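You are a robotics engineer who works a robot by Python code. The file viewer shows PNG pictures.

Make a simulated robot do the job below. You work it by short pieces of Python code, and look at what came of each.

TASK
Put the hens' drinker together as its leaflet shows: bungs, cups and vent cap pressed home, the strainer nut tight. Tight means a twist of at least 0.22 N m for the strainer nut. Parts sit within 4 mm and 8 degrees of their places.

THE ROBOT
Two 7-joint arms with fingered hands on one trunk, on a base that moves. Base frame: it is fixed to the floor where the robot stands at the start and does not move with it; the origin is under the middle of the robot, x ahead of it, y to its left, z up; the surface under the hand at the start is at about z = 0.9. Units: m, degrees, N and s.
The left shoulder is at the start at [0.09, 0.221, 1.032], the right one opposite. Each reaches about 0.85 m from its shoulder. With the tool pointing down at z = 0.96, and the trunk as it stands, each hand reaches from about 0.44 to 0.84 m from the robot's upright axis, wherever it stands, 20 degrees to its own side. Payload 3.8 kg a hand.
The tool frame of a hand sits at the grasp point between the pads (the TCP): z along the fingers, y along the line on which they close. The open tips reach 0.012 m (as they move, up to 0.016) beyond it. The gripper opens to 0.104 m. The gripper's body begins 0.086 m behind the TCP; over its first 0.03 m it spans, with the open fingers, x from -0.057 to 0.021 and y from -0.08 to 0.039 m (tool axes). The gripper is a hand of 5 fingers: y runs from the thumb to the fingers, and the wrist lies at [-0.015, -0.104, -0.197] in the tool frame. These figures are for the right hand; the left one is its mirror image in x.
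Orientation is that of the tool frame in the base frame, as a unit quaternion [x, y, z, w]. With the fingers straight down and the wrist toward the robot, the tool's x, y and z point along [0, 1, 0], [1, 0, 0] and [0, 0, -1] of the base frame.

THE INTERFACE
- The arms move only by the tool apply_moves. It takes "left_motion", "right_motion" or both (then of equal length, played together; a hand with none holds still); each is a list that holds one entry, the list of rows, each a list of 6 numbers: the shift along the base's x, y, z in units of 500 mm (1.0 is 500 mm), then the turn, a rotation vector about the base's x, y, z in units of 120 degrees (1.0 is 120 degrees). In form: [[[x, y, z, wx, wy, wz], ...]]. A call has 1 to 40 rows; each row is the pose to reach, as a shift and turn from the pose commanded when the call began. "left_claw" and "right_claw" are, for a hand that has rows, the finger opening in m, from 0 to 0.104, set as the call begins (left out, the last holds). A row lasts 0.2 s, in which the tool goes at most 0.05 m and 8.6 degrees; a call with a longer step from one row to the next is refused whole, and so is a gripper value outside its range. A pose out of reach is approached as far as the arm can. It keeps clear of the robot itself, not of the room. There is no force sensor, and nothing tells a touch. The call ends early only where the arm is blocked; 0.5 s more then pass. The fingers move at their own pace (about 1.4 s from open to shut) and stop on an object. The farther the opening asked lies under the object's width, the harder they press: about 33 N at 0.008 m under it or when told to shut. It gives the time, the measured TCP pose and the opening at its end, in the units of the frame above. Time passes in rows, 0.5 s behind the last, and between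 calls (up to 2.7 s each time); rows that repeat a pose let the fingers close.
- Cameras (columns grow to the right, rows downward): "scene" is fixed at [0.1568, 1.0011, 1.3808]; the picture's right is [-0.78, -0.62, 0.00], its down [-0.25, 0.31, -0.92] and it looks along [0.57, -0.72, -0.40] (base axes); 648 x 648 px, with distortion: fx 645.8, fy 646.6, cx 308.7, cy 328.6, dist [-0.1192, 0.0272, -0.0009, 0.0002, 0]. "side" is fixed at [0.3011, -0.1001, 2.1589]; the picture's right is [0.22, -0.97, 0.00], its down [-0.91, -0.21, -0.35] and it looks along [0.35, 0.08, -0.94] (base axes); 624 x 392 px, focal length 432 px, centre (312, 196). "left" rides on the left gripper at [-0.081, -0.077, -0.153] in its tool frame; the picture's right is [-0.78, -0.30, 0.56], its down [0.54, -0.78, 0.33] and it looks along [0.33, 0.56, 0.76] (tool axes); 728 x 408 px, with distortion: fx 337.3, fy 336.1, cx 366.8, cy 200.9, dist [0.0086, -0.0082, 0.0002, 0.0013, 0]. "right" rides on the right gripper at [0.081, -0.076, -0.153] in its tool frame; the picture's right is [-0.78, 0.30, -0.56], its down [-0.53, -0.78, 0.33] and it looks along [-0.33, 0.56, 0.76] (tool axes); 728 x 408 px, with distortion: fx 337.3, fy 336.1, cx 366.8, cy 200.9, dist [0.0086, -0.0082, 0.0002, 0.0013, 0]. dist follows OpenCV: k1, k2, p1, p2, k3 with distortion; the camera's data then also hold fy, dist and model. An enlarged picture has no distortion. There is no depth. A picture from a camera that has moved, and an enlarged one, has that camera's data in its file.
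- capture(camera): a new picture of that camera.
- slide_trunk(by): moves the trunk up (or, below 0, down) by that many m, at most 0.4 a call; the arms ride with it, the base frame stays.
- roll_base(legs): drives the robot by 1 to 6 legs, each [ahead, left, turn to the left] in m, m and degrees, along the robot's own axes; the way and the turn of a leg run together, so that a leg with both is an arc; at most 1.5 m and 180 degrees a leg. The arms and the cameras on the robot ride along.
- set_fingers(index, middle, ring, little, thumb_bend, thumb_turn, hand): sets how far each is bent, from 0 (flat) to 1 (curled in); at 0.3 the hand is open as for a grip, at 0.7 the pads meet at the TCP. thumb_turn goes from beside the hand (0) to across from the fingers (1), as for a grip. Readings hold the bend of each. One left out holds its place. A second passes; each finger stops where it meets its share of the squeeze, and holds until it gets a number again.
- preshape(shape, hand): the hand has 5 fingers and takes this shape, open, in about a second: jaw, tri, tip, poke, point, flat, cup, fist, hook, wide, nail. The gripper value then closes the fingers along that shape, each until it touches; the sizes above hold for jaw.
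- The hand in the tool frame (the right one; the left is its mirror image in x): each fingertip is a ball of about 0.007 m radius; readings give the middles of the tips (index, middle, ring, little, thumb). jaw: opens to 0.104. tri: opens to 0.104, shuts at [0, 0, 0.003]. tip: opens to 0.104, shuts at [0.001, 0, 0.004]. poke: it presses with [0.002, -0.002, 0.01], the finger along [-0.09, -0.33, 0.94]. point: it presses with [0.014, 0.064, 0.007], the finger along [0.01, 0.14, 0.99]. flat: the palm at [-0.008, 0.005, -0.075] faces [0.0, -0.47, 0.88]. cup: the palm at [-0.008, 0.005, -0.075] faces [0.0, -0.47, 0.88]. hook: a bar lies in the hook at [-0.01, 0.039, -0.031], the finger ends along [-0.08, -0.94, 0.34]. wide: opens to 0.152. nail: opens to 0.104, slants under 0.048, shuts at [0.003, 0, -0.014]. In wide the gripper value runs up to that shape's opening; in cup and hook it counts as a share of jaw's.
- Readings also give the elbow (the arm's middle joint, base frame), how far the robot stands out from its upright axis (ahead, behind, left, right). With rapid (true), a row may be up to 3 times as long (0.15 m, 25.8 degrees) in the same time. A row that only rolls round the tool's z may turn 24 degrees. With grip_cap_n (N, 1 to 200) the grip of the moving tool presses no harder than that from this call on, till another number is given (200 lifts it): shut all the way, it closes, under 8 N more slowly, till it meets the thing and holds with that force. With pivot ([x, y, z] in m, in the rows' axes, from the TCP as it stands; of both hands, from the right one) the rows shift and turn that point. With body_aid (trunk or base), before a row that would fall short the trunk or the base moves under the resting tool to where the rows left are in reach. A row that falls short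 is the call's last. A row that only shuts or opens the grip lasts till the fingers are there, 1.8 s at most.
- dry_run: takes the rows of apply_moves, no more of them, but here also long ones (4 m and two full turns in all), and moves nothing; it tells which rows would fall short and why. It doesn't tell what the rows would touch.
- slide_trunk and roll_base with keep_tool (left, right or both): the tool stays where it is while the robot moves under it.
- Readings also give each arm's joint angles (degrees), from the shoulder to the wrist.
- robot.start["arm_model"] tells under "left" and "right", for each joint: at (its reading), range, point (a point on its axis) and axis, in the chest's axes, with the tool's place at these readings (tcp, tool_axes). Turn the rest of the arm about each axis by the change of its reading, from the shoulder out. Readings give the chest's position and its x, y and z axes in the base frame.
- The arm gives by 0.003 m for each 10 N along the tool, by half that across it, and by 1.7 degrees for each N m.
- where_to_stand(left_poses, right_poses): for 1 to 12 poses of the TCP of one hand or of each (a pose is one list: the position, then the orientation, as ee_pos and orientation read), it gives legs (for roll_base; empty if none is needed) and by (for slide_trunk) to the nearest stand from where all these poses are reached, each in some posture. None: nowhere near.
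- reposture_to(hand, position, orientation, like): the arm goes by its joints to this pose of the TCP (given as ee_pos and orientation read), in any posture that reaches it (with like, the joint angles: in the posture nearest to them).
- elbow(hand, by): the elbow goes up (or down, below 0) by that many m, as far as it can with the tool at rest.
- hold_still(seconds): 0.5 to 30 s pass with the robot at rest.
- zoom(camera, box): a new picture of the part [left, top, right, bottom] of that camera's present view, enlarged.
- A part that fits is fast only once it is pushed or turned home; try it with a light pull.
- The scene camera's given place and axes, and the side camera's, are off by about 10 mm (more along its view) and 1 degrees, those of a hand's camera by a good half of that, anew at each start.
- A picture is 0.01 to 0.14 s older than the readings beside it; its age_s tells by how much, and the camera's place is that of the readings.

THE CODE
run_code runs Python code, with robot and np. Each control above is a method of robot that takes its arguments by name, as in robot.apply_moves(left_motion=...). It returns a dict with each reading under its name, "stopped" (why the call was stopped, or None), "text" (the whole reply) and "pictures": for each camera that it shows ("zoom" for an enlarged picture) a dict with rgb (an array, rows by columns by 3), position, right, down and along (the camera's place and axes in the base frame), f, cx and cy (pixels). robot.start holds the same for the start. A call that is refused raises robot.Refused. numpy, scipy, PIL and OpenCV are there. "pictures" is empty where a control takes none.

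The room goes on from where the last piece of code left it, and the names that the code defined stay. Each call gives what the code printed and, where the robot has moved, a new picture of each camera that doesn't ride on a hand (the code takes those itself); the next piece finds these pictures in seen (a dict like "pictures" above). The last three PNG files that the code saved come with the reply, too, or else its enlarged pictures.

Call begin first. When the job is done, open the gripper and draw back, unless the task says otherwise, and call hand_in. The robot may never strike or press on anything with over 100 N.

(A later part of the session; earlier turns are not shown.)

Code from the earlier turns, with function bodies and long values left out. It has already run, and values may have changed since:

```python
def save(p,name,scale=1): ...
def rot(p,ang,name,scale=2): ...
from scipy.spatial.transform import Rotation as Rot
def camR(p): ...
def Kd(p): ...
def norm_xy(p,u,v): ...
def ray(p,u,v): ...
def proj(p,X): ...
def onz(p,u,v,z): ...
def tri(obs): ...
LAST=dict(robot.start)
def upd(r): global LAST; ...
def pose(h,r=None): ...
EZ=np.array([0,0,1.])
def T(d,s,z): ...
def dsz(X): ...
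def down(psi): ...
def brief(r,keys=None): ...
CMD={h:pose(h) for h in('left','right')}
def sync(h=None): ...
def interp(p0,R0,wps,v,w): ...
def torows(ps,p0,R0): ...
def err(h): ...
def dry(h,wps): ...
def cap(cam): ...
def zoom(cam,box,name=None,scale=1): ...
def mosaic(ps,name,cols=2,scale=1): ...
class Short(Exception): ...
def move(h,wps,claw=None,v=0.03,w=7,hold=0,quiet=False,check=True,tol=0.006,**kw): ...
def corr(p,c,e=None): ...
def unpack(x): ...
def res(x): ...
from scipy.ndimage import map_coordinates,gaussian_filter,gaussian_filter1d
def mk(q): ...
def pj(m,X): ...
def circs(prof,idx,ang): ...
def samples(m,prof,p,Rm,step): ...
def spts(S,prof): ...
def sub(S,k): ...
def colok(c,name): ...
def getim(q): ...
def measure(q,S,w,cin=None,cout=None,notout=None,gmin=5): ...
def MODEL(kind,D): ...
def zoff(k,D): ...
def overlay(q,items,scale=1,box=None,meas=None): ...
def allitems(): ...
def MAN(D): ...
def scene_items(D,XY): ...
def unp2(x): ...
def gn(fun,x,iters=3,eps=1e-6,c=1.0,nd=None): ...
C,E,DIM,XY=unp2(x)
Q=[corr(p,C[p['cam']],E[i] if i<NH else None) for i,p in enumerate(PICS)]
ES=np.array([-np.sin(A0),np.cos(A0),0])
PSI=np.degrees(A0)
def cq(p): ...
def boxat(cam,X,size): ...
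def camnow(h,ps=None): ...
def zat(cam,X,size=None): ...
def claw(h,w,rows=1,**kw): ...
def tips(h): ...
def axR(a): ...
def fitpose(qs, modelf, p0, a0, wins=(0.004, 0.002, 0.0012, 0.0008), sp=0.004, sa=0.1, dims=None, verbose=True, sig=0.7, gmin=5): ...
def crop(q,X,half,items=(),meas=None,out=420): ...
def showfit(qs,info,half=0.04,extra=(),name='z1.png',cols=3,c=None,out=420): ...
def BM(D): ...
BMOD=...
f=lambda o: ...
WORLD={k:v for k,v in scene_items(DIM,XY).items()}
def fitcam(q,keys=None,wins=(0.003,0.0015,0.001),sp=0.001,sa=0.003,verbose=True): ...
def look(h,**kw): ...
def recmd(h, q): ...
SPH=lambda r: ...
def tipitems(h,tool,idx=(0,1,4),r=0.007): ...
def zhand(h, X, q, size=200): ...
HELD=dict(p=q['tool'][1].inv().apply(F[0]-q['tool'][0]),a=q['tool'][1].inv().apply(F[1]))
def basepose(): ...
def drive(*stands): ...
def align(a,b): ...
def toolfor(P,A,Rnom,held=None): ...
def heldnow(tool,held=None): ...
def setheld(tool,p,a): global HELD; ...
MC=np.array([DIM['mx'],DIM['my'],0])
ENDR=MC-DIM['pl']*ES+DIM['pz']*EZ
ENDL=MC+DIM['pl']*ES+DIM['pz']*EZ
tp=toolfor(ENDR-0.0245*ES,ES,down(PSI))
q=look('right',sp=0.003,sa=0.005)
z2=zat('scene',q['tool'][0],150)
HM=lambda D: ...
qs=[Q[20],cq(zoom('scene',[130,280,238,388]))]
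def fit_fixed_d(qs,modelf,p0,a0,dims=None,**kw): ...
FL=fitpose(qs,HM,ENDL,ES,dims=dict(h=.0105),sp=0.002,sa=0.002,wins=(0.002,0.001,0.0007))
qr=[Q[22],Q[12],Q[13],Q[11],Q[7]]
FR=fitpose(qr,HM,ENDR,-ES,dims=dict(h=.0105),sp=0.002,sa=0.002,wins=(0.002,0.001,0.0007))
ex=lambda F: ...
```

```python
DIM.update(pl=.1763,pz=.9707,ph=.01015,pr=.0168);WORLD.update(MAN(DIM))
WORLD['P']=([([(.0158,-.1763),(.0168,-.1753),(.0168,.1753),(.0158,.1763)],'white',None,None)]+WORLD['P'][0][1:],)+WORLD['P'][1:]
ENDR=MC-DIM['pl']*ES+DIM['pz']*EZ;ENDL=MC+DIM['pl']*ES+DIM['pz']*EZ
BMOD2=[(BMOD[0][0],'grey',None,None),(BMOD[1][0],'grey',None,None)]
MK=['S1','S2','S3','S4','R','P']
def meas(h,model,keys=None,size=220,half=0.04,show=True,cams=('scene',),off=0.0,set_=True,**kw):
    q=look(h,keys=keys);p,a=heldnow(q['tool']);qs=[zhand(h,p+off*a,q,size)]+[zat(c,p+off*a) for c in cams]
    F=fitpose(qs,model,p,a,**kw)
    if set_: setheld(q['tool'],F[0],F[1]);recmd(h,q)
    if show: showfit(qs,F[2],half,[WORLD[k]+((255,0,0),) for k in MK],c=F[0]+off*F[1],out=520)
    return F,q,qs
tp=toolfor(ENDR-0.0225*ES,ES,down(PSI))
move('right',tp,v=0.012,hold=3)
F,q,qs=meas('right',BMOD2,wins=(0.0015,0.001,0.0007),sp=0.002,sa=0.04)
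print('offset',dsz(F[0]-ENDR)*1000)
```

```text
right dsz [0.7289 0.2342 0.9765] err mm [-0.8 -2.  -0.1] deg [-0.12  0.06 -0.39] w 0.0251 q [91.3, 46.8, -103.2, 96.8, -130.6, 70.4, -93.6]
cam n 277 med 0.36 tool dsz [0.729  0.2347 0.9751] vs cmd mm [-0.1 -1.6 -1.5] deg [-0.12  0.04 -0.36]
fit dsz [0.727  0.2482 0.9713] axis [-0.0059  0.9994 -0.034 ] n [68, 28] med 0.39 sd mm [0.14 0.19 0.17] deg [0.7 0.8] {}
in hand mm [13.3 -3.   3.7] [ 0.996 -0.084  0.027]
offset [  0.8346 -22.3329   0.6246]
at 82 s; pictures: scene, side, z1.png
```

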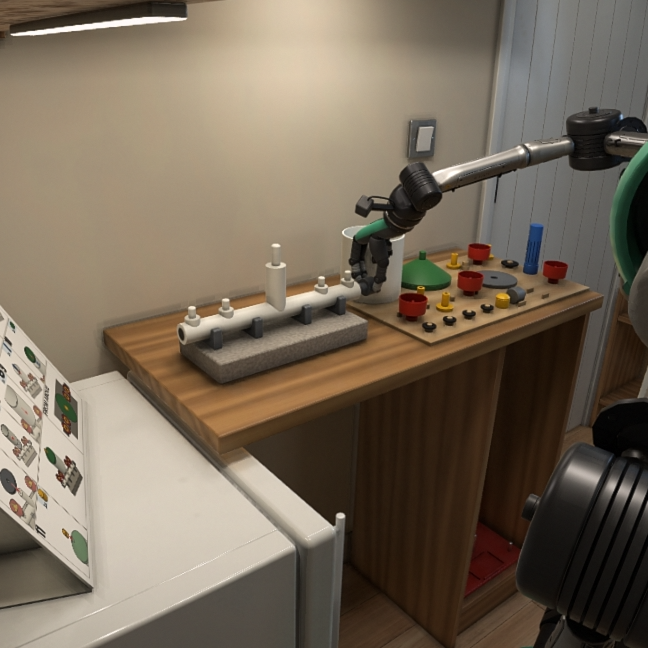

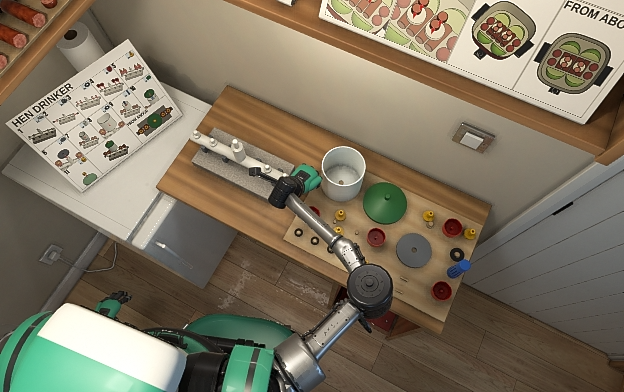

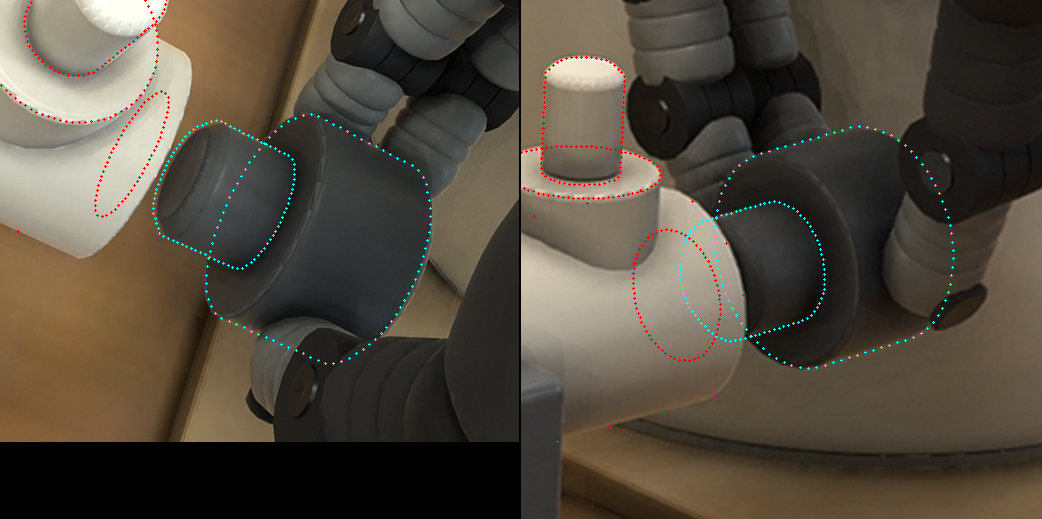

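```python
def measure(q,S,w,cin=None,cout=None,notout=None,gmin=3):
    im=getim(q);H,W=im.shape[:2];ts=np.arange(-w-3,w+3.01,0.25)
    P=S['uv'][:,None,:]+ts[None,:,None]*S['n'][:,None,:]
    ok=(P[...,0].min(1)>0)&(P[...,0].max(1)<W-1)&(P[...,1].min(1)>0)&(P[...,1].max(1)<H-1)
    c=np.stack([map_coordinates(im[...,k],[P[...,1],P[...,0]],order=1,mode='nearest') for k in range(3)],-1)
    g=np.linalg.norm(gaussian_filter1d(c,2,axis=1,order=1)*4,axis=-1)
    lvl=gaussian_filter1d(c.mean(-1),10,axis=1);gn_=g*np.clip(130/(lvl+10),1,3)
    val=np.ones(g.shape,bool);o=8
    ci=np.roll(c,o,1);co=np.roll(c,-o,1)
    def ck(c,n): return colok(c,n) if n!='grey' else (colok(c,'grey')|colok(c,'black'))
    if cin: val&=ck(ci,cin)
    if cout: val&=ck(co,cout)
    if notout: val&=~colok(co,notout)
    val&=(g>=np.roll(g,1,1))&(g>=np.roll(g,-1,1))&(np.abs(ts)<=w)[None]&(gn_>gmin)
    sc_=g*val*np.exp(-0.5*(ts/(0.8*w))**2)[None];k=sc_.argmax(1);ar=np.arange(len(k));ok&=sc_[ar,k]>0
    k=np.clip(k,1,len(ts)-2);a,b,c_=g[ar,k-1],g[ar,k],g[ar,k+1];dt=np.clip(0.5*(a-c_)/(a-2*b+c_-1e-9),-1,1)*0.25
    S=dict(S);S['m']=S['uv']+(ts[k]+dt)[:,None]*S['n'];return sub(S,ok)
def gam(im,g=0.6): return (255*(np.asarray(im)/255.)**g).astype(np.uint8)
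zz=zhand('right',ENDR+0.02*ES,q,400)
z2,e=fitcam(zz,keys=['S3','S4','P'],sp=0.001,sa=0.002)
F=fitpose(qs,BMOD2,*heldnow(q['tool']),wins=(0.0015,0.001,0.0007),sp=0.002,sa=0.04)
it=[WORLD[k]+((255,0,0),) for k in MK]
save({'rgb':overlay(zz,it+[(BMOD2,F[0],F[2]['R'])],2)},'z1.png')
save({'rgb':gam(crop(qs[1],F[0],0.035,[],F[2]['meas'][1],out=700))},'z2.png')
```

```text
cam n 225 med 0.7 tool dsz [0.7291 0.2349 0.9749] vs cmd mm [ 0.1  0.2 -0.2] deg [ 0.01 -0.01 -0.03]
fit dsz [0.7272 0.2482 0.9713] axis [-0.0102  0.9997 -0.0242] n [142, 96] med 0.76 sd mm [0.08 0.11 0.11] deg [0.4 0.4] {}
at 82 s; pictures: z1.png, z2.png
```

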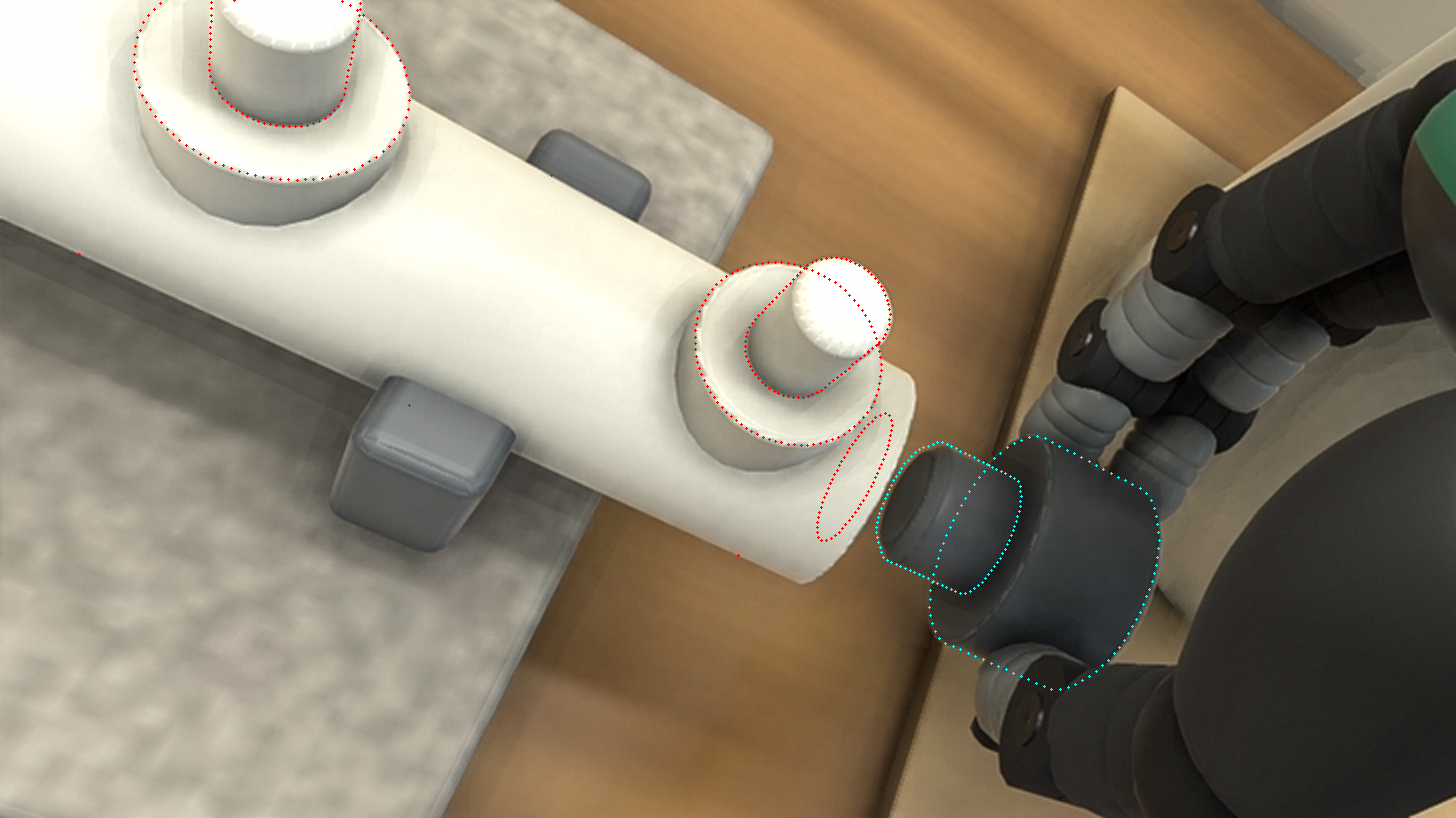

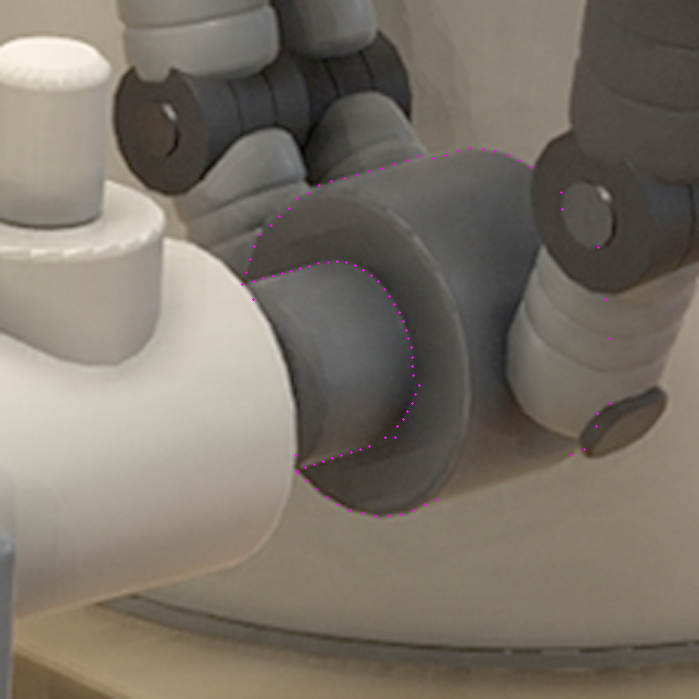

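```python
setheld(q['tool'],F[0],F[1])
WORLD['PE']=([([(.0158,s*.1763),(.0168,s*.1753),(.0168,s*.13)],'white',None,'white') for s in(-1,1)],)+WORLD['P'][1:]
MK=['S1','S2','S3','S4','R','P','PE']
move('right',toolfor(ENDR-0.0175*ES,ES,down(PSI)),v=0.004,hold=3)
F,q,qs=meas('right',BMOD2,wins=(0.0012,0.0008,0.0006),sp=0.002,sa=0.03,show=False)
print('offset',dsz(F[0]-ENDR)*1000)
o=dsz(F[0]-ENDR)
if abs(o[0])<0.001 and abs(o[2])<0.001:
    move('right',[toolfor(ENDR-0.016*ES,ES,down(PSI)),toolfor(ENDR-0.007*ES,ES,down(PSI))],v=0.002,hold=3)
    F,q,qs=meas('right',BMOD2,wins=(0.002,0.001,0.0006),sp=0.002,sa=0.03,set_=False)
    print('offset',dsz(F[0]-ENDR)*1000)
```

```text
in hand mm [13.3 -2.9  3.7] [ 0.996 -0.088  0.017]
right dsz [0.7278 0.2392 0.9749] err mm [-0.2 -0.2  0.7] deg [ 0.31 -0.09  0.05] w 0.0254 q [90.8, 46.7, -102.8, 96.9, -130.9, 69.7, -92.2]
cam n 345 med 0.35 tool dsz [0.7283 0.2401 0.9741] vs cmd mm [ 0.4  0.7 -0.1] deg [ 0.34 -0.02  0.05]
fit dsz [0.727  0.2548 0.971 ] axis [0.0229 0.9997 0.0052] n [128, 72] med 0.6 sd mm [0.07 0.1  0.11] deg [0.3 0.4] {}
in hand mm [14.4 -2.6  3.4] [ 0.998 -0.064  0.018]
offset [  0.7561 -15.7297   0.2857]
right dsz [0.7274 0.2479 0.9746] err mm [-0.7 -0.9  0.7] deg [-0.18  0.17 -0.07] w 0.0251 q [90.7, 45.3, -102.7, 95.9, -130.5, 69.6, -93.3]
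cam n 321 med 0.37 tool dsz [0.7265 0.2482 0.9749] vs cmd mm [-1.3 -0.7  1.1] deg [-0.26  0.16 -0.05]
fit dsz [0.7265 0.2607 0.9704] axis [-0.0183  0.9996  0.021 ] n [111, 54] med 0.4 sd mm [0.08 0.11 0.13] deg [0.4 0.4] {}
offset [ 0.3054 -9.7803 -0.3415]
at 85 s; pictures: scene, side, z1.png
```

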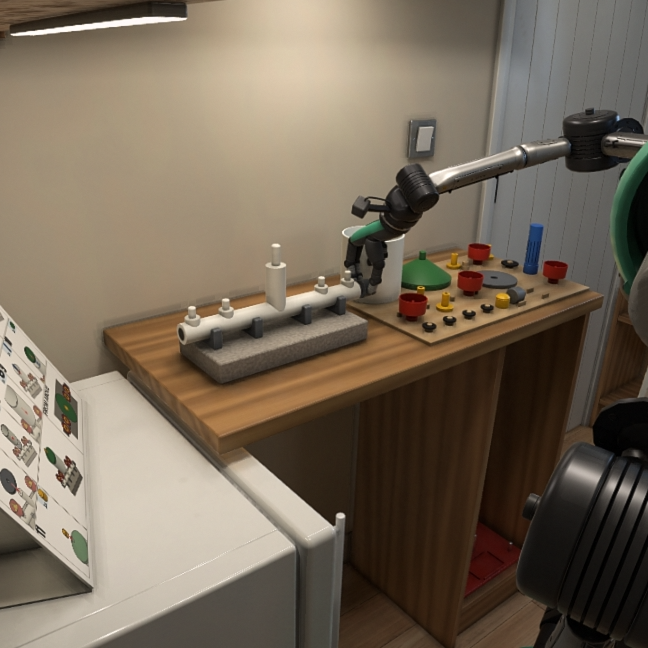

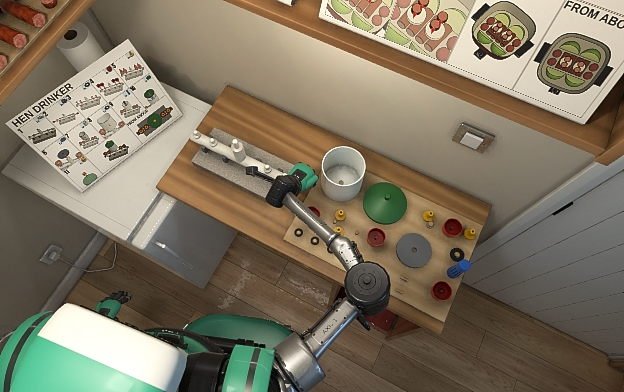

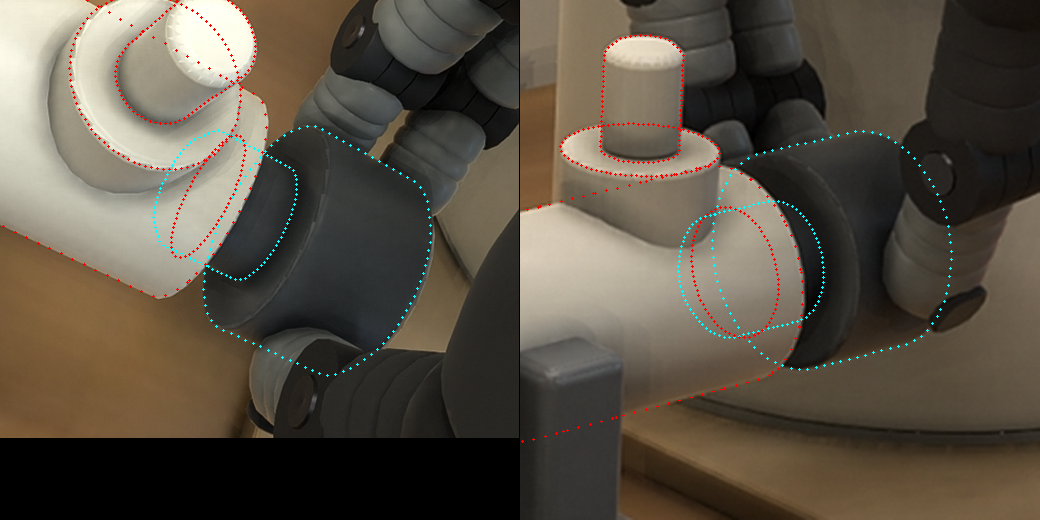

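```python
def manshift(qsc=None):
    # shift of the manifold along its axis, seen by the scene camera
    z=qsc or zat('scene',MC+1.03*EZ-0.07*ES,140)
    it=WORLD['R'];F=fitpose([z],it[0],it[1]+1e-9,EZ,wins=(0.003,0.0015,0.0008),sp=np.array(0.003),sa=0.0001,verbose=False)
    return proj(z,F[0]+1.06*EZ)-proj(z,it[1]+1.06*EZ)
def step(h,dv,v=0.002,hold=2,**kw): return move(h,(CMD[h][0]+np.array(dv),CMD[h][1]),v=v,hold=hold,**kw)
pB,aB=F[0],F[1]
for i in range(3):
    step('right',0.003*ES,quiet=True)
    q=look('right');qs=[zhand('right',pB,q,220),zat('scene',pB)]
    F=fitpose(qs,BMOD2,pB+0.002*ES,ES,wins=(0.0025,0.0012,0.0007),sp=0.002,sa=0.03);pB=F[0]
    print('offset',dsz(pB-ENDR)*1000,'in hand',(q['tool'][1].inv().apply(pB-q['tool'][0])*1000).round(1),'block px',manshift(),LAST['right_gripper_width'])
_=showfit(qs,F[2],0.04,[WORLD[k]+((255,0,0),) for k in MK],out=520)
```

```text
cam n 324 med 0.34 tool dsz [0.7285 0.2506 0.975 ] vs cmd mm [ 0.7 -1.3  1.1] deg [-0.26  0.19 -0.06]
fit dsz [0.7264 0.2638 0.9707] axis [-0.0313  0.9994  0.0111] n [105, 39] med 0.49 sd mm [0.11 0.15 0.17] deg [0.5 0.5] {}
offset [ 0.2379 -6.6625  0.011 ] in hand [13.  -2.9  4.4] block px [ 0.1529 -0.1732] 0.0247
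cam n 324 med 0.31 tool dsz [0.7271 0.2519 0.9742] vs cmd mm [-0.7 -3.   0.3] deg [-0.22  0.25 -0.19]
fit dsz [0.727  0.2654 0.9703] axis [-0.0095  0.9999  0.0063] n [84, 33] med 1.09 sd mm [0.13 0.19 0.2 ] deg [0.6 0.6] {}
offset [ 0.8311 -5.0833 -0.4459] in hand [13.4 -1.   4.1] block px [ 0.1503 -0.1791] 0.0238
cam n 318 med 0.32 tool dsz [0.7269 0.2532 0.9753] vs cmd mm [-0.9 -4.8  1.4] deg [-0.48  0.18 -0.3 ]
fit dsz [0.7268 0.2671 0.9703] axis [ 0.0048  0.9997 -0.023 ] n [71, 32] med 0.87 sd mm [0.16 0.18 0.21] deg [0.6 0.5] {}
offset [ 0.6493 -3.3694 -0.4059] in hand [13.9 -1.1  5.1] block px [ 0.1441 -0.1792] 0.0234
at 88 s; pictures: scene, side, z1.png
```

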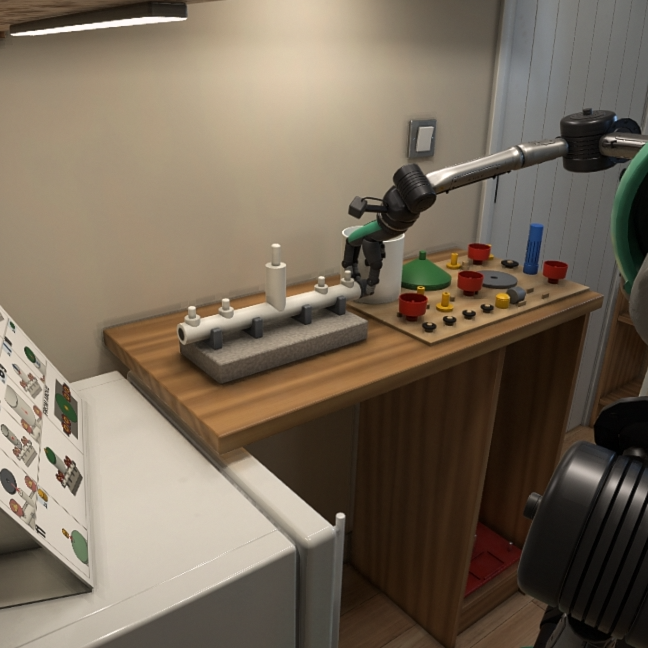

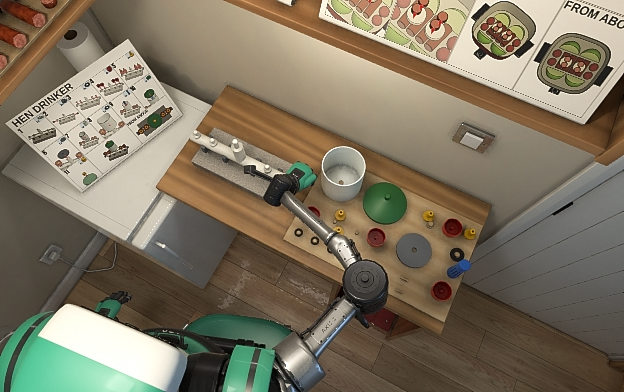

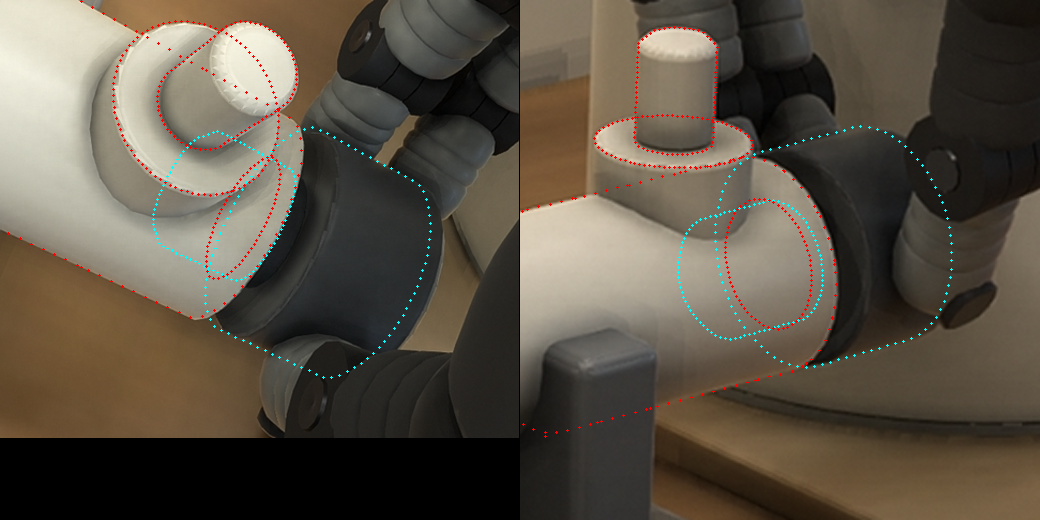

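```python
step('right',-0.004*ES)
claw('right',0.05,rows=4)
step('right',0.07*EZ,v=0.012)
def gapfit(h,END,ax,g0,name='z1.png',cams=('scene',)):
    q=look(h);p=END-g0*ax;qs=[zhand(h,p,q,160)]+[zat(c,p) for c in cams];best=None
    for g in(g0-0.003,g0,g0+0.003):
        F=fitpose(qs,BMOD2[:1],END-g*ax,ax,wins=(0.0015,0.001,0.0006),sp=0.002,sa=0.03,verbose=False)
        n=sum(len(m) for m in F[2]['meas']);print('gap mm',(dsz(F[0]-END)*1000).round(1),'axis',dsz(F[1]).round(3),n)
        if best is None or n>best[0]: best=(n,F)
    F=best[1];ims=showfit(qs,F[2],0.03,name=None,out=440)+[crop(z,F[0],0.03,out=440) for z in qs]
    mosaic([gam(i,0.7) for i in ims],name,cols=len(qs));return F,q
F,q=gapfit('right',ENDR,ES,0.005)
```

```text
right dsz [0.7294 0.2522 0.9755] err mm [ 1.  -2.1  1.6] deg [-0.25  0.26 -0.07] w 0.0239 q [90.7, 44.5, -102.6, 95.3, -130.4, 69.8, -93.2]
right dsz [0.728  0.2534 1.046 ] err mm [-0.  -0.5  2.1] deg [-0.25  0.26 -0.07] w 0.0498 q [96.5, 45.9, -98.6, 97.5, -124.2, 75.9, -97.9]
cam n 314 med 0.35 tool dsz [0.728  0.2538 1.0453] vs cmd mm [ 0.2 -0.1  1.4] deg [-0.26  0.16 -0.02]
gap mm [-0.3 -1.2 -0.4] axis [-0.     1.     0.007] 18
gap mm [ 0.5 -6.  -0.4] axis [-0.013  0.999  0.044] 71
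gap mm [-0.3 -8.5 -0.7] axis [ 0.014  1.    -0.005] 27
at 93 s; pictures: scene, side, z1.png
```

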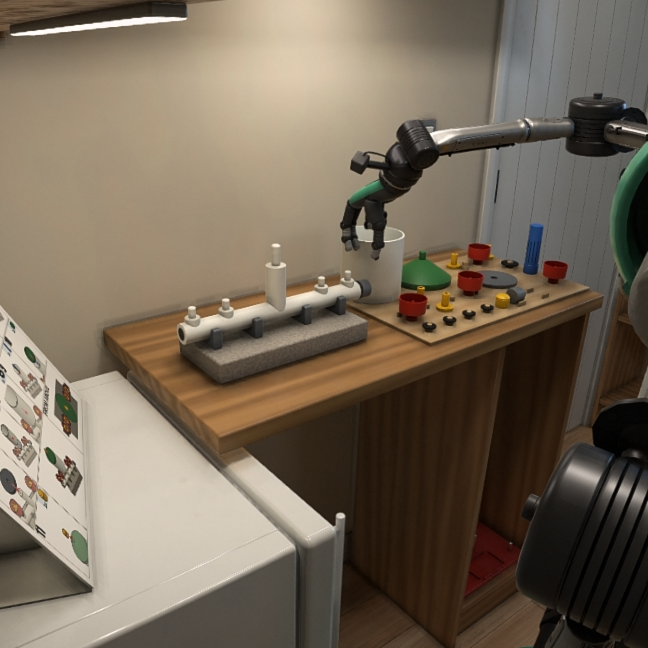

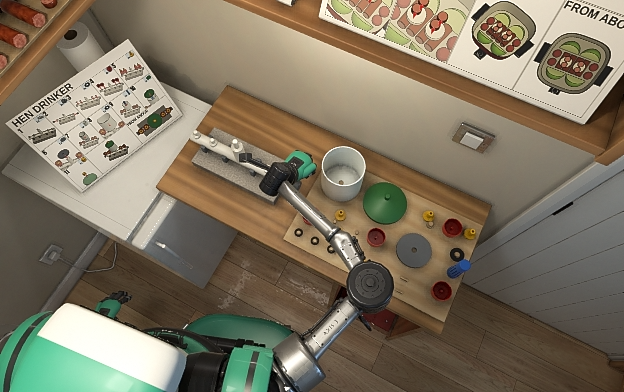

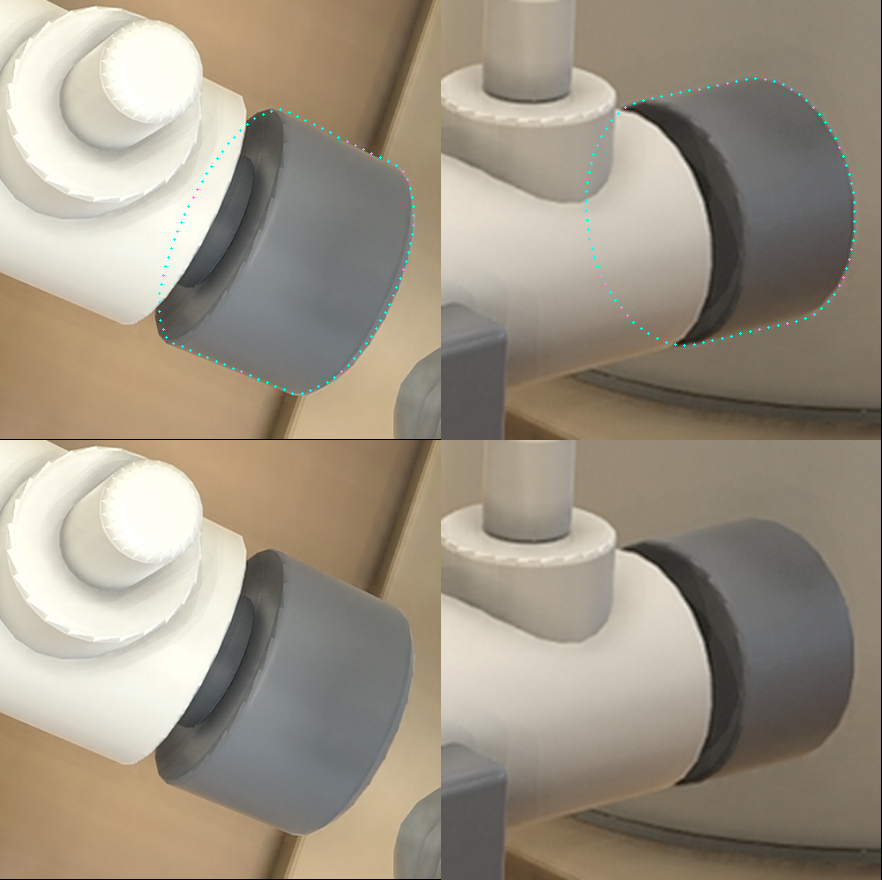

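```python
recmd('right',q)
step('right',0.06*EZ,v=0.02)
upd(robot.preshape(shape='tip',hand='right'));claw('right',0.0,rows=3,grip_cap_n=20);print(tips('right'))
Rp=down(PSI-5);P0=T(0.7262,0.2305,0.9707+0.003)
move('right',[(P0+0.11*EZ,Rp),(P0+0.04*EZ,Rp)],v=0.015,hold=2);q=look('right');recmd('right',q)
z1=zat('side',P0+0.06*EZ)
move('right',(P0,Rp),v=0.008,hold=2)
q=look('right')
mosaic([gam(z1['rgb']),gam(zat('side',P0+0.04*EZ)['rgb']),gam(zat('scene',P0+0.02*EZ)['rgb'])[100:508],gam(zhand('right',P0,q,300)['rgb'])],'z1.png')
```

```text
right dsz [0.727  0.2531 1.1051] err mm [-1.1 -0.5 -0.2] deg [ 0.03 -0.05 -0.05] w 0.0498 q [101.4, 46.1, -95.2, 97.4, -119.2, 80.9, -102.0]
[[ 0.0023  0.0042  0.0033]
 [-0.0083 -0.0027 -0.0469]
 [-0.0255 -0.0069 -0.0546]
 [-0.037  -0.0077 -0.0622]
 [ 0.0004 -0.0092  0.0028]]
right dsz [0.7236 0.2301 1.0135] err mm [-2.6  0.3 -0.2] deg [ 0.07 -0.09  0.41] w 0.0 q [96.0, 49.1, -102.2, 100.2, -126.8, 73.5, -95.6]
cam n 363 med 0.39 tool dsz [0.7238 0.2297 1.0137] vs cmd mm [-2.4 -0.8 -0. ] deg [ 0.13 -0.09  0.39]
right dsz [0.7276 0.2319 0.9735] err mm [ 1.8  1.  -0.2] deg [ 0.16 -0.03 -0.17] w 0.0 q [92.0, 47.4, -103.8, 97.6, -130.4, 70.4, -92.7]
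cam n 376 med 0.37 tool dsz [0.7284 0.2319 0.9739] vs cmd mm [2.2 1.4 0.2] deg [ 0.18  0.02 -0.14]
at 104 s; pictures: scene, side, z1.png
```

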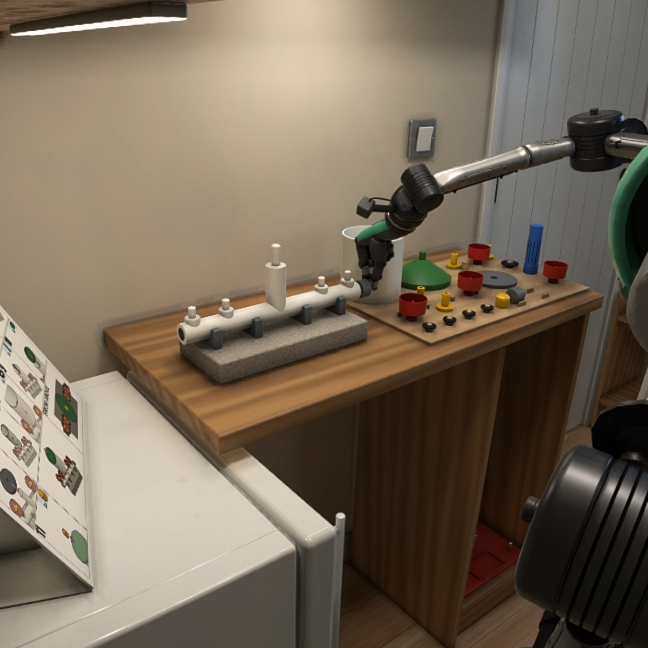

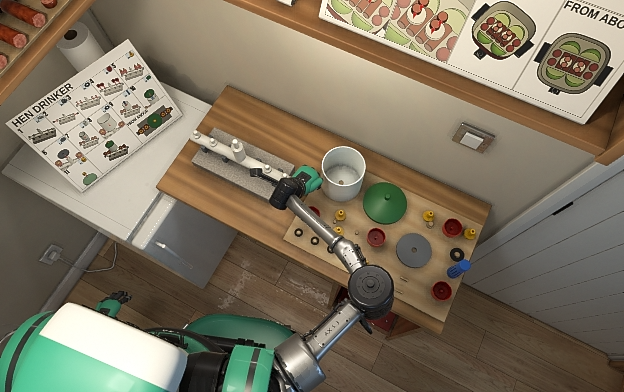

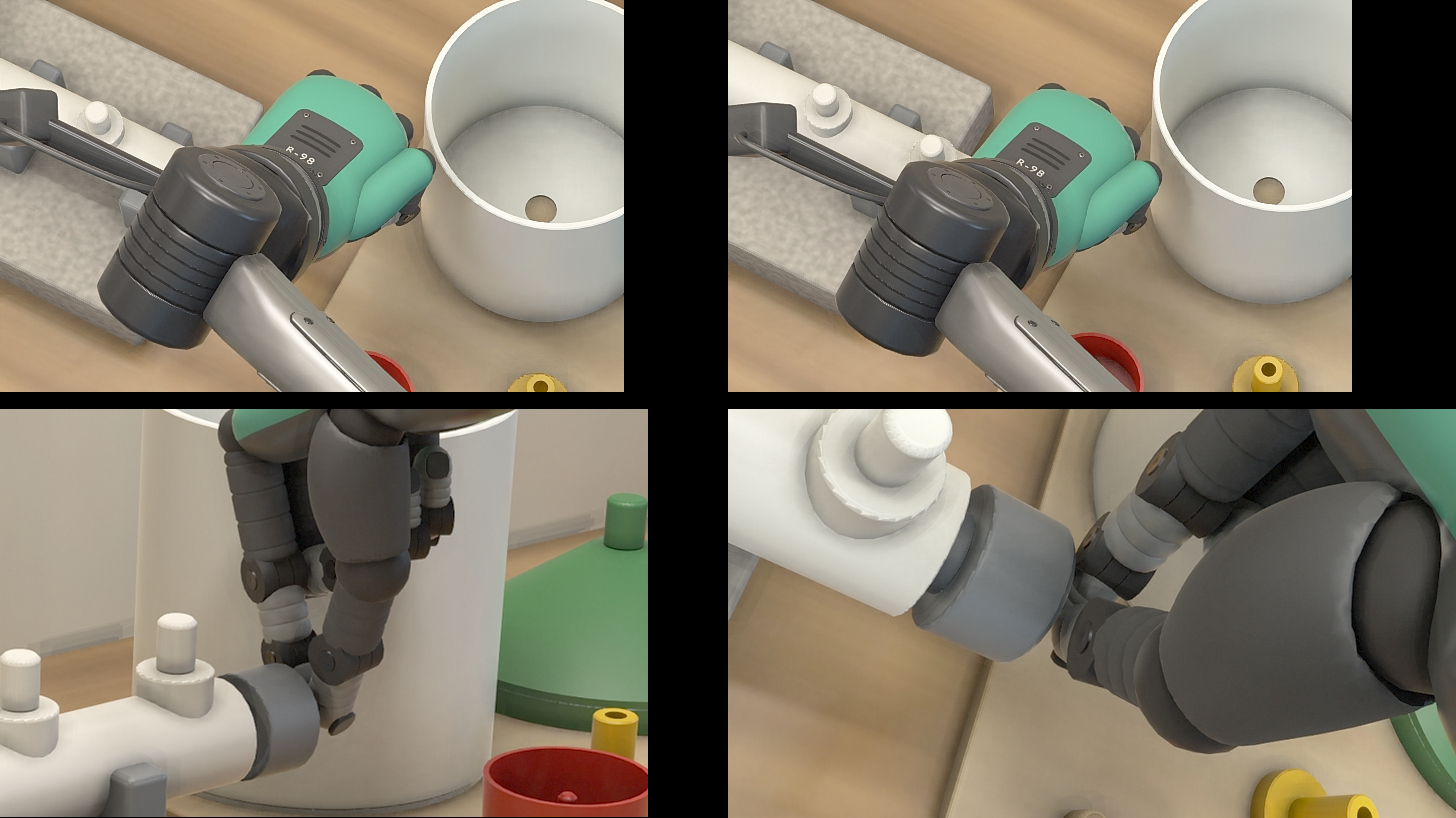

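```python
ims=[]
for i,ds in enumerate((0.007,0.003,0.003,0.003)):
    step('right',ds*ES,quiet=True,tol=0.009)
    q=look('right');z=zhand('right',ENDR,q,200)
    print(tips('right')[[0,4]].ravel()*1000,'block',manshift())
    ims.append(gam(crop(z,ENDR-0.005*ES,0.03,out=400),0.7))
mosaic(ims,'z1.png',cols=4)
```

```text
cam n 371 med 0.39 tool dsz [0.7284 0.2354 0.9744] vs cmd mm [ 2.2 -2.1  0.7] deg [-0.05 -0.09 -0.28]
[ 2.   1.9  4.1 -2.5 -4.6  1.4] block [ 0.0318 -0.161 ]
cam n 360 med 0.37 tool dsz [0.73   0.2386 0.974 ] vs cmd mm [ 3.8 -1.9  0.3] deg [-0.01 -0.09 -0.67]
[ 1.6  2.6  4.5 -2.5 -4.6  1.4] block [ 0.0325 -0.1572]
cam n 363 med 0.33 tool dsz [0.7298 0.2403 0.9724] vs cmd mm [ 3.6 -3.2 -1.3] deg [-0.04 -0.09 -0.74]
[ 1.6  2.6  4.5 -3.7 -5.5  1.9] block [ 0.1204 -0.1772]
clock: 108.3
right joints allow a turn about the tool's z of: [100.0, -50.0]
robot x, y, heading: [0.1784, 0.2045, 5.1]
err (array([ 1.514 , -9.3594,  0.6   ]), array([-0.1596,  0.0282, -0.8993]))
Traceback (most recent call last):
  File "code31", line 4, in <module>
    step('right',ds*ES,quiet=True,tol=0.009)
    ~~~~^^^^^^^^^^^^^^^^^^^^^^^^^^^^^^^^^^^^
  File "code28", line 7, in step
    def step(h,dv,v=0.002,hold=2,**kw): return move(h,(CMD[h][0]+np.array(dv),CMD[h][1]),v=v,hold=hold,**kw)
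                                               ~~~~^^^^^^^^^^^^^^^^^^^^^^^^^^^^^^^^^^^^^^^^^^^^^^^^^^^^^^^^^
  File "code10", line 21, in move
    raise Short('move off')
Short: move off
at 108 s; pictures: scene, side, 207_zoom.png, 211_zoom.png, 212_zoom.png
```

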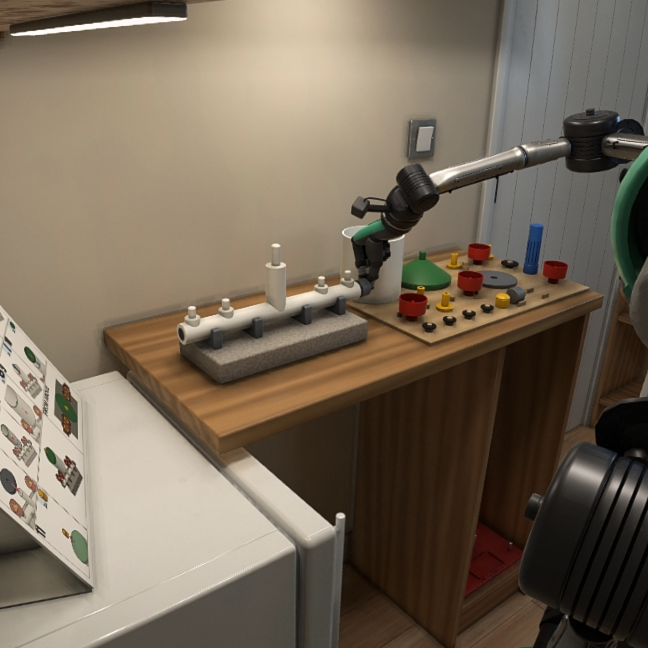

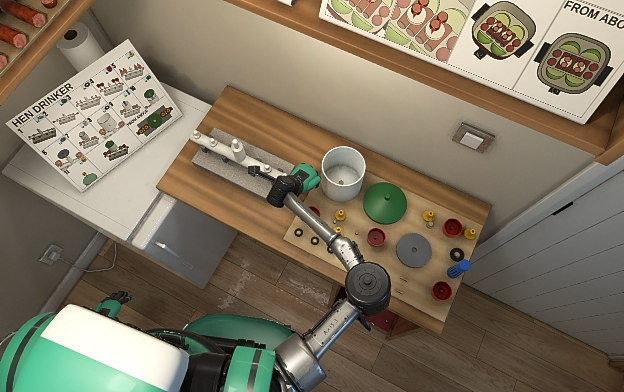

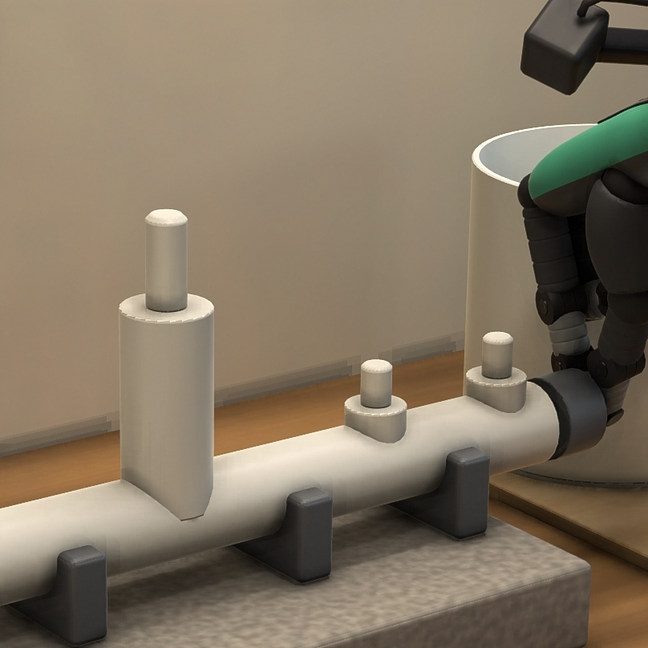

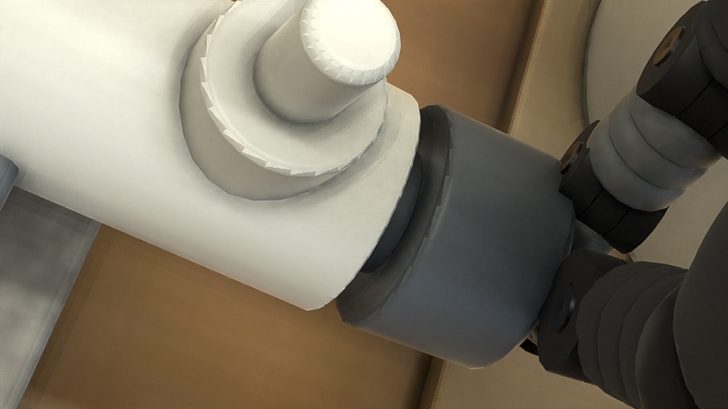

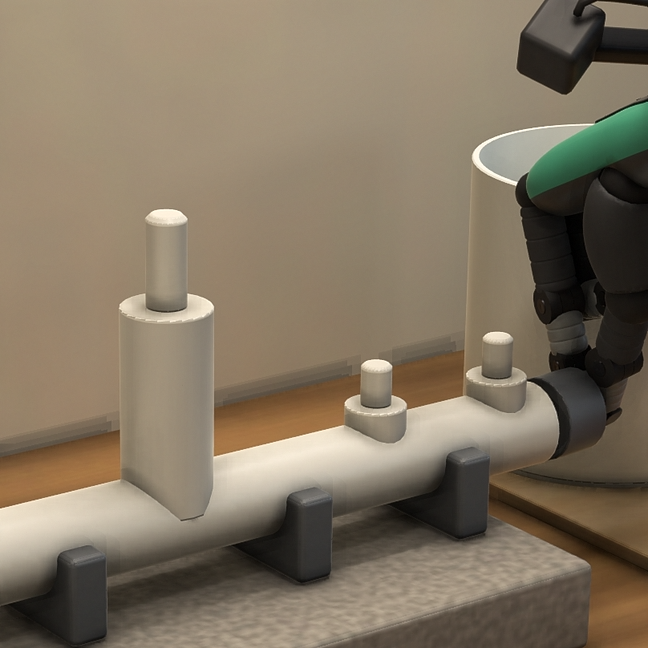

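```python
print(dsz(CMD['right'][0]),dsz(pose('right')[0]),tips('right')[[0,4]].ravel()*1000)
q=look('right',sp=0.002);z=zhand('right',ENDR,q,200);zs=zat('scene',ENDR)
print(manshift())
ims.append(gam(crop(z,ENDR-0.005*ES,0.03,out=400),0.7))
ims.append(gam(crop(zs,ENDR-0.015*ES,0.04,out=400),0.6))
mosaic(ims,'z1.png',cols=3)
```

```text
[0.7262 0.2465 0.9737] [0.7301 0.2379 0.9743] [ 1.6  2.6  4.5 -3.7 -5.5  1.9]
cam n 363 med 0.37 tool dsz [0.7323 0.2387 0.9745] vs cmd mm [ 6.1 -7.8  0.8] deg [-0.17 -0.02 -0.87]
[ 0.1351 -0.1667]
at 108 s; pictures: z1.png
```

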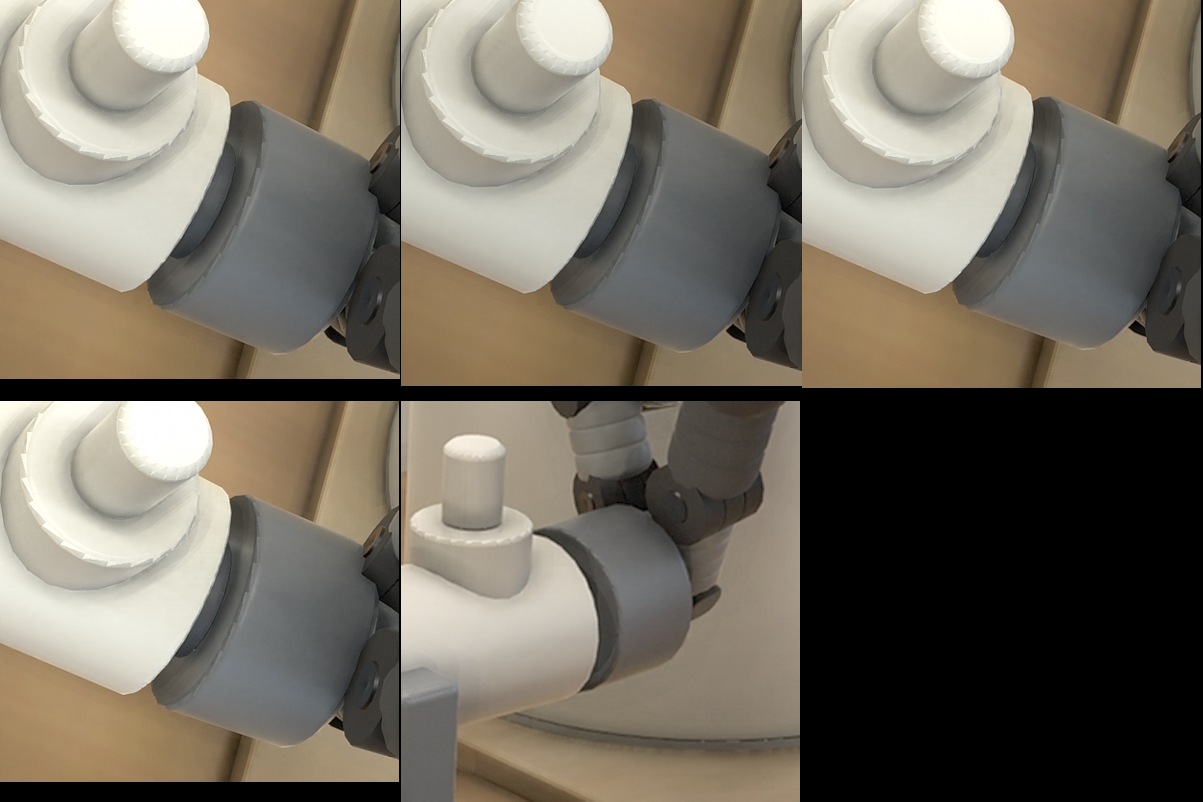

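```python
for i in range(4):
    step('right',-0.004*ES,tol=0.02);q=look('right',sp=0.002);print(tips('right')[[0,4]].ravel()*1000)
z=zhand('right',ENDR,q,200);zs=zat('scene',ENDR)
mosaic([gam(crop(z,ENDR-0.005*ES,0.03,out=400),0.7),gam(crop(zs,ENDR-0.015*ES,0.04,out=400),0.6)],'z1.png')
```

```text
right dsz [0.7298 0.2375 0.9741] err mm [ 2.2 -5.8  0.4] deg [-0.16  0.03 -0.65] w 0.0 q [91.8, 45.7, -103.5, 96.2, -130.3, 71.2, -92.2]
cam n 354 med 0.36 tool dsz [0.7288 0.2372 0.9737] vs cmd mm [ 2.6 -5.3  0. ] deg [-0.18  0.   -0.64]
[ 1.6  2.6  4.5 -3.7 -5.5  1.9]
right dsz [0.7292 0.2375 0.9742] err mm [ 2.7 -1.7  0.5] deg [-0.03 -0.16 -0.33] w 0.0 q [91.8, 46.2, -103.5, 96.6, -130.4, 71.0, -92.3]
cam n 364 med 0.36 tool dsz [0.73   0.2371 0.9742] vs cmd mm [ 3.8 -1.4  0.5] deg [-0.07 -0.19 -0.35]
[ 1.6  2.6  4.5 -3.7 -5.5  1.9]
right dsz [0.729  0.2347 0.9741] err mm [ 2.7 -0.6  0.4] deg [ 0.09  0.07 -0.33] w 0.0 q [91.8, 46.7, -103.5, 97.0, -130.4, 70.8, -92.5]
cam n 370 med 0.35 tool dsz [0.7295 0.236  0.9733] vs cmd mm [ 3.3  1.5 -0.4] deg [ 0.14  0.08 -0.34]
[ 1.6  2.6  4.5 -3.7 -5.5  1.9]
right dsz [0.7276 0.2326 0.9727] err mm [ 1.9  1.7 -1. ] deg [ 0.09  0.07 -0.17] w 0.0 q [91.8, 47.3, -103.6, 97.5, -130.6, 70.6, -92.5]
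cam n 374 med 0.38 tool dsz [0.7267 0.2328 0.9715] vs cmd mm [ 0.5  2.3 -2.2] deg [ 0.16  0.11 -0.25]
[ 1.6  2.6  4.5 -3.7 -5.5  1.9]
at 112 s; pictures: scene, side, z1.png
```

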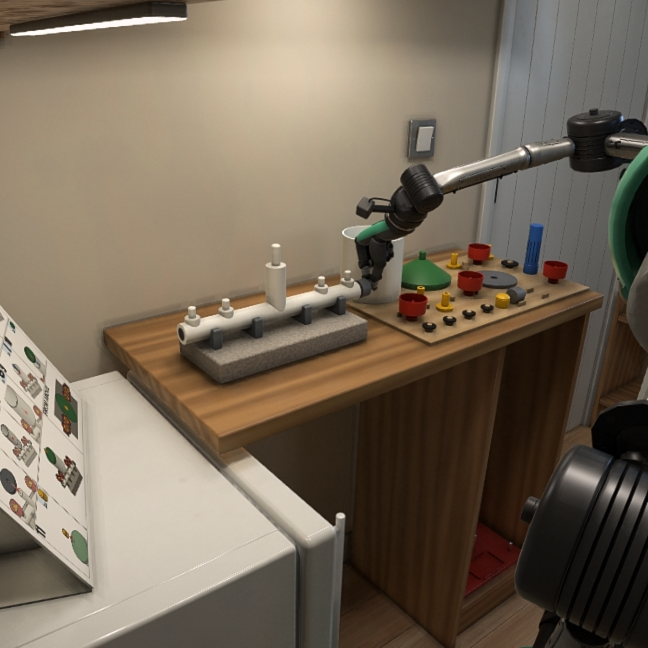

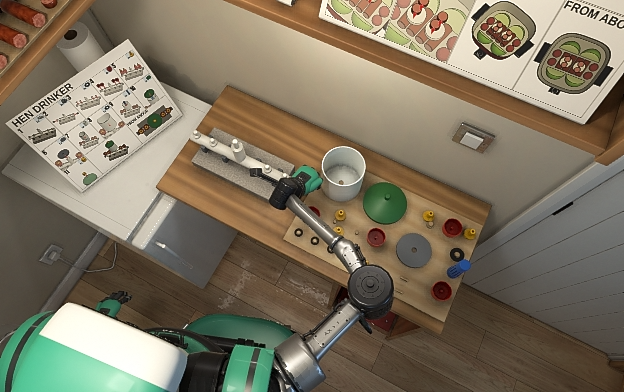

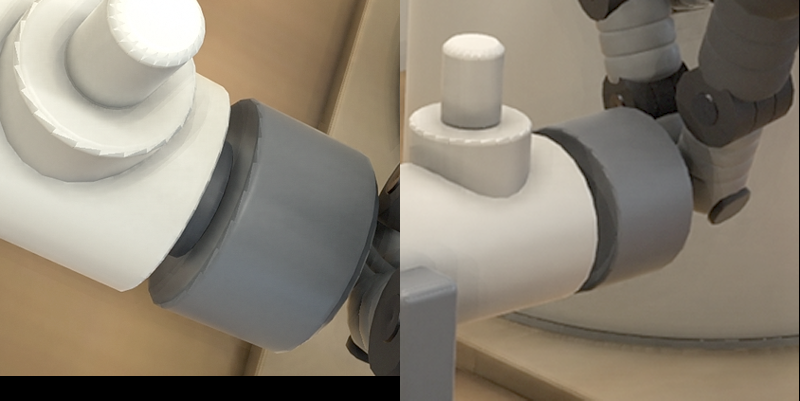

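```python
step('right',0.06*EZ,v=0.012)
claw('right',0.05,rows=4)
Pg=T(0.7262,0.2705-0.005-0.0115,0.9707+0.003)
move('right',(Pg+0.05*EZ,down(PSI)),v=0.012,hold=2)
F,q=gapfit('right',ENDR,ES,0.005,name='z2.png')
e=q['tool'][0]-CMD['right'][0];print(dsz(e)*1000)
```

```text
right dsz [0.7284 0.2305 1.0331] err mm [ 2.2 -0.6 -0.6] deg [ 0.09  0.07 -0.33] w 0.0 q [96.9, 48.8, -100.2, 99.4, -125.2, 75.8, -97.0]
right dsz [0.7286 0.2551 1.0241] err mm [2.6 0.4 0.4] deg [ 0.    0.   -0.33] w 0.0483 q [95.6, 46.0, -100.3, 97.5, -125.6, 72.6, -99.8]
cam n 294 med 0.36 tool dsz [0.7293 0.2559 1.0239] vs cmd mm [3.1 1.9 0.2] deg [ 0.04 -0.04 -0.38]
gap mm [-0.1 -1.3  0.2] axis [0.004 1.    0.002] 20
gap mm [ 0.7 -5.3  0.3] axis [-0.001  1.     0.021] 68
gap mm [ 0.7 -8.8 -0.6] axis [-0.002  1.    -0.005] 21
[3.125  1.9085 0.1551]
at 117 s; pictures: scene, side, z2.png
```

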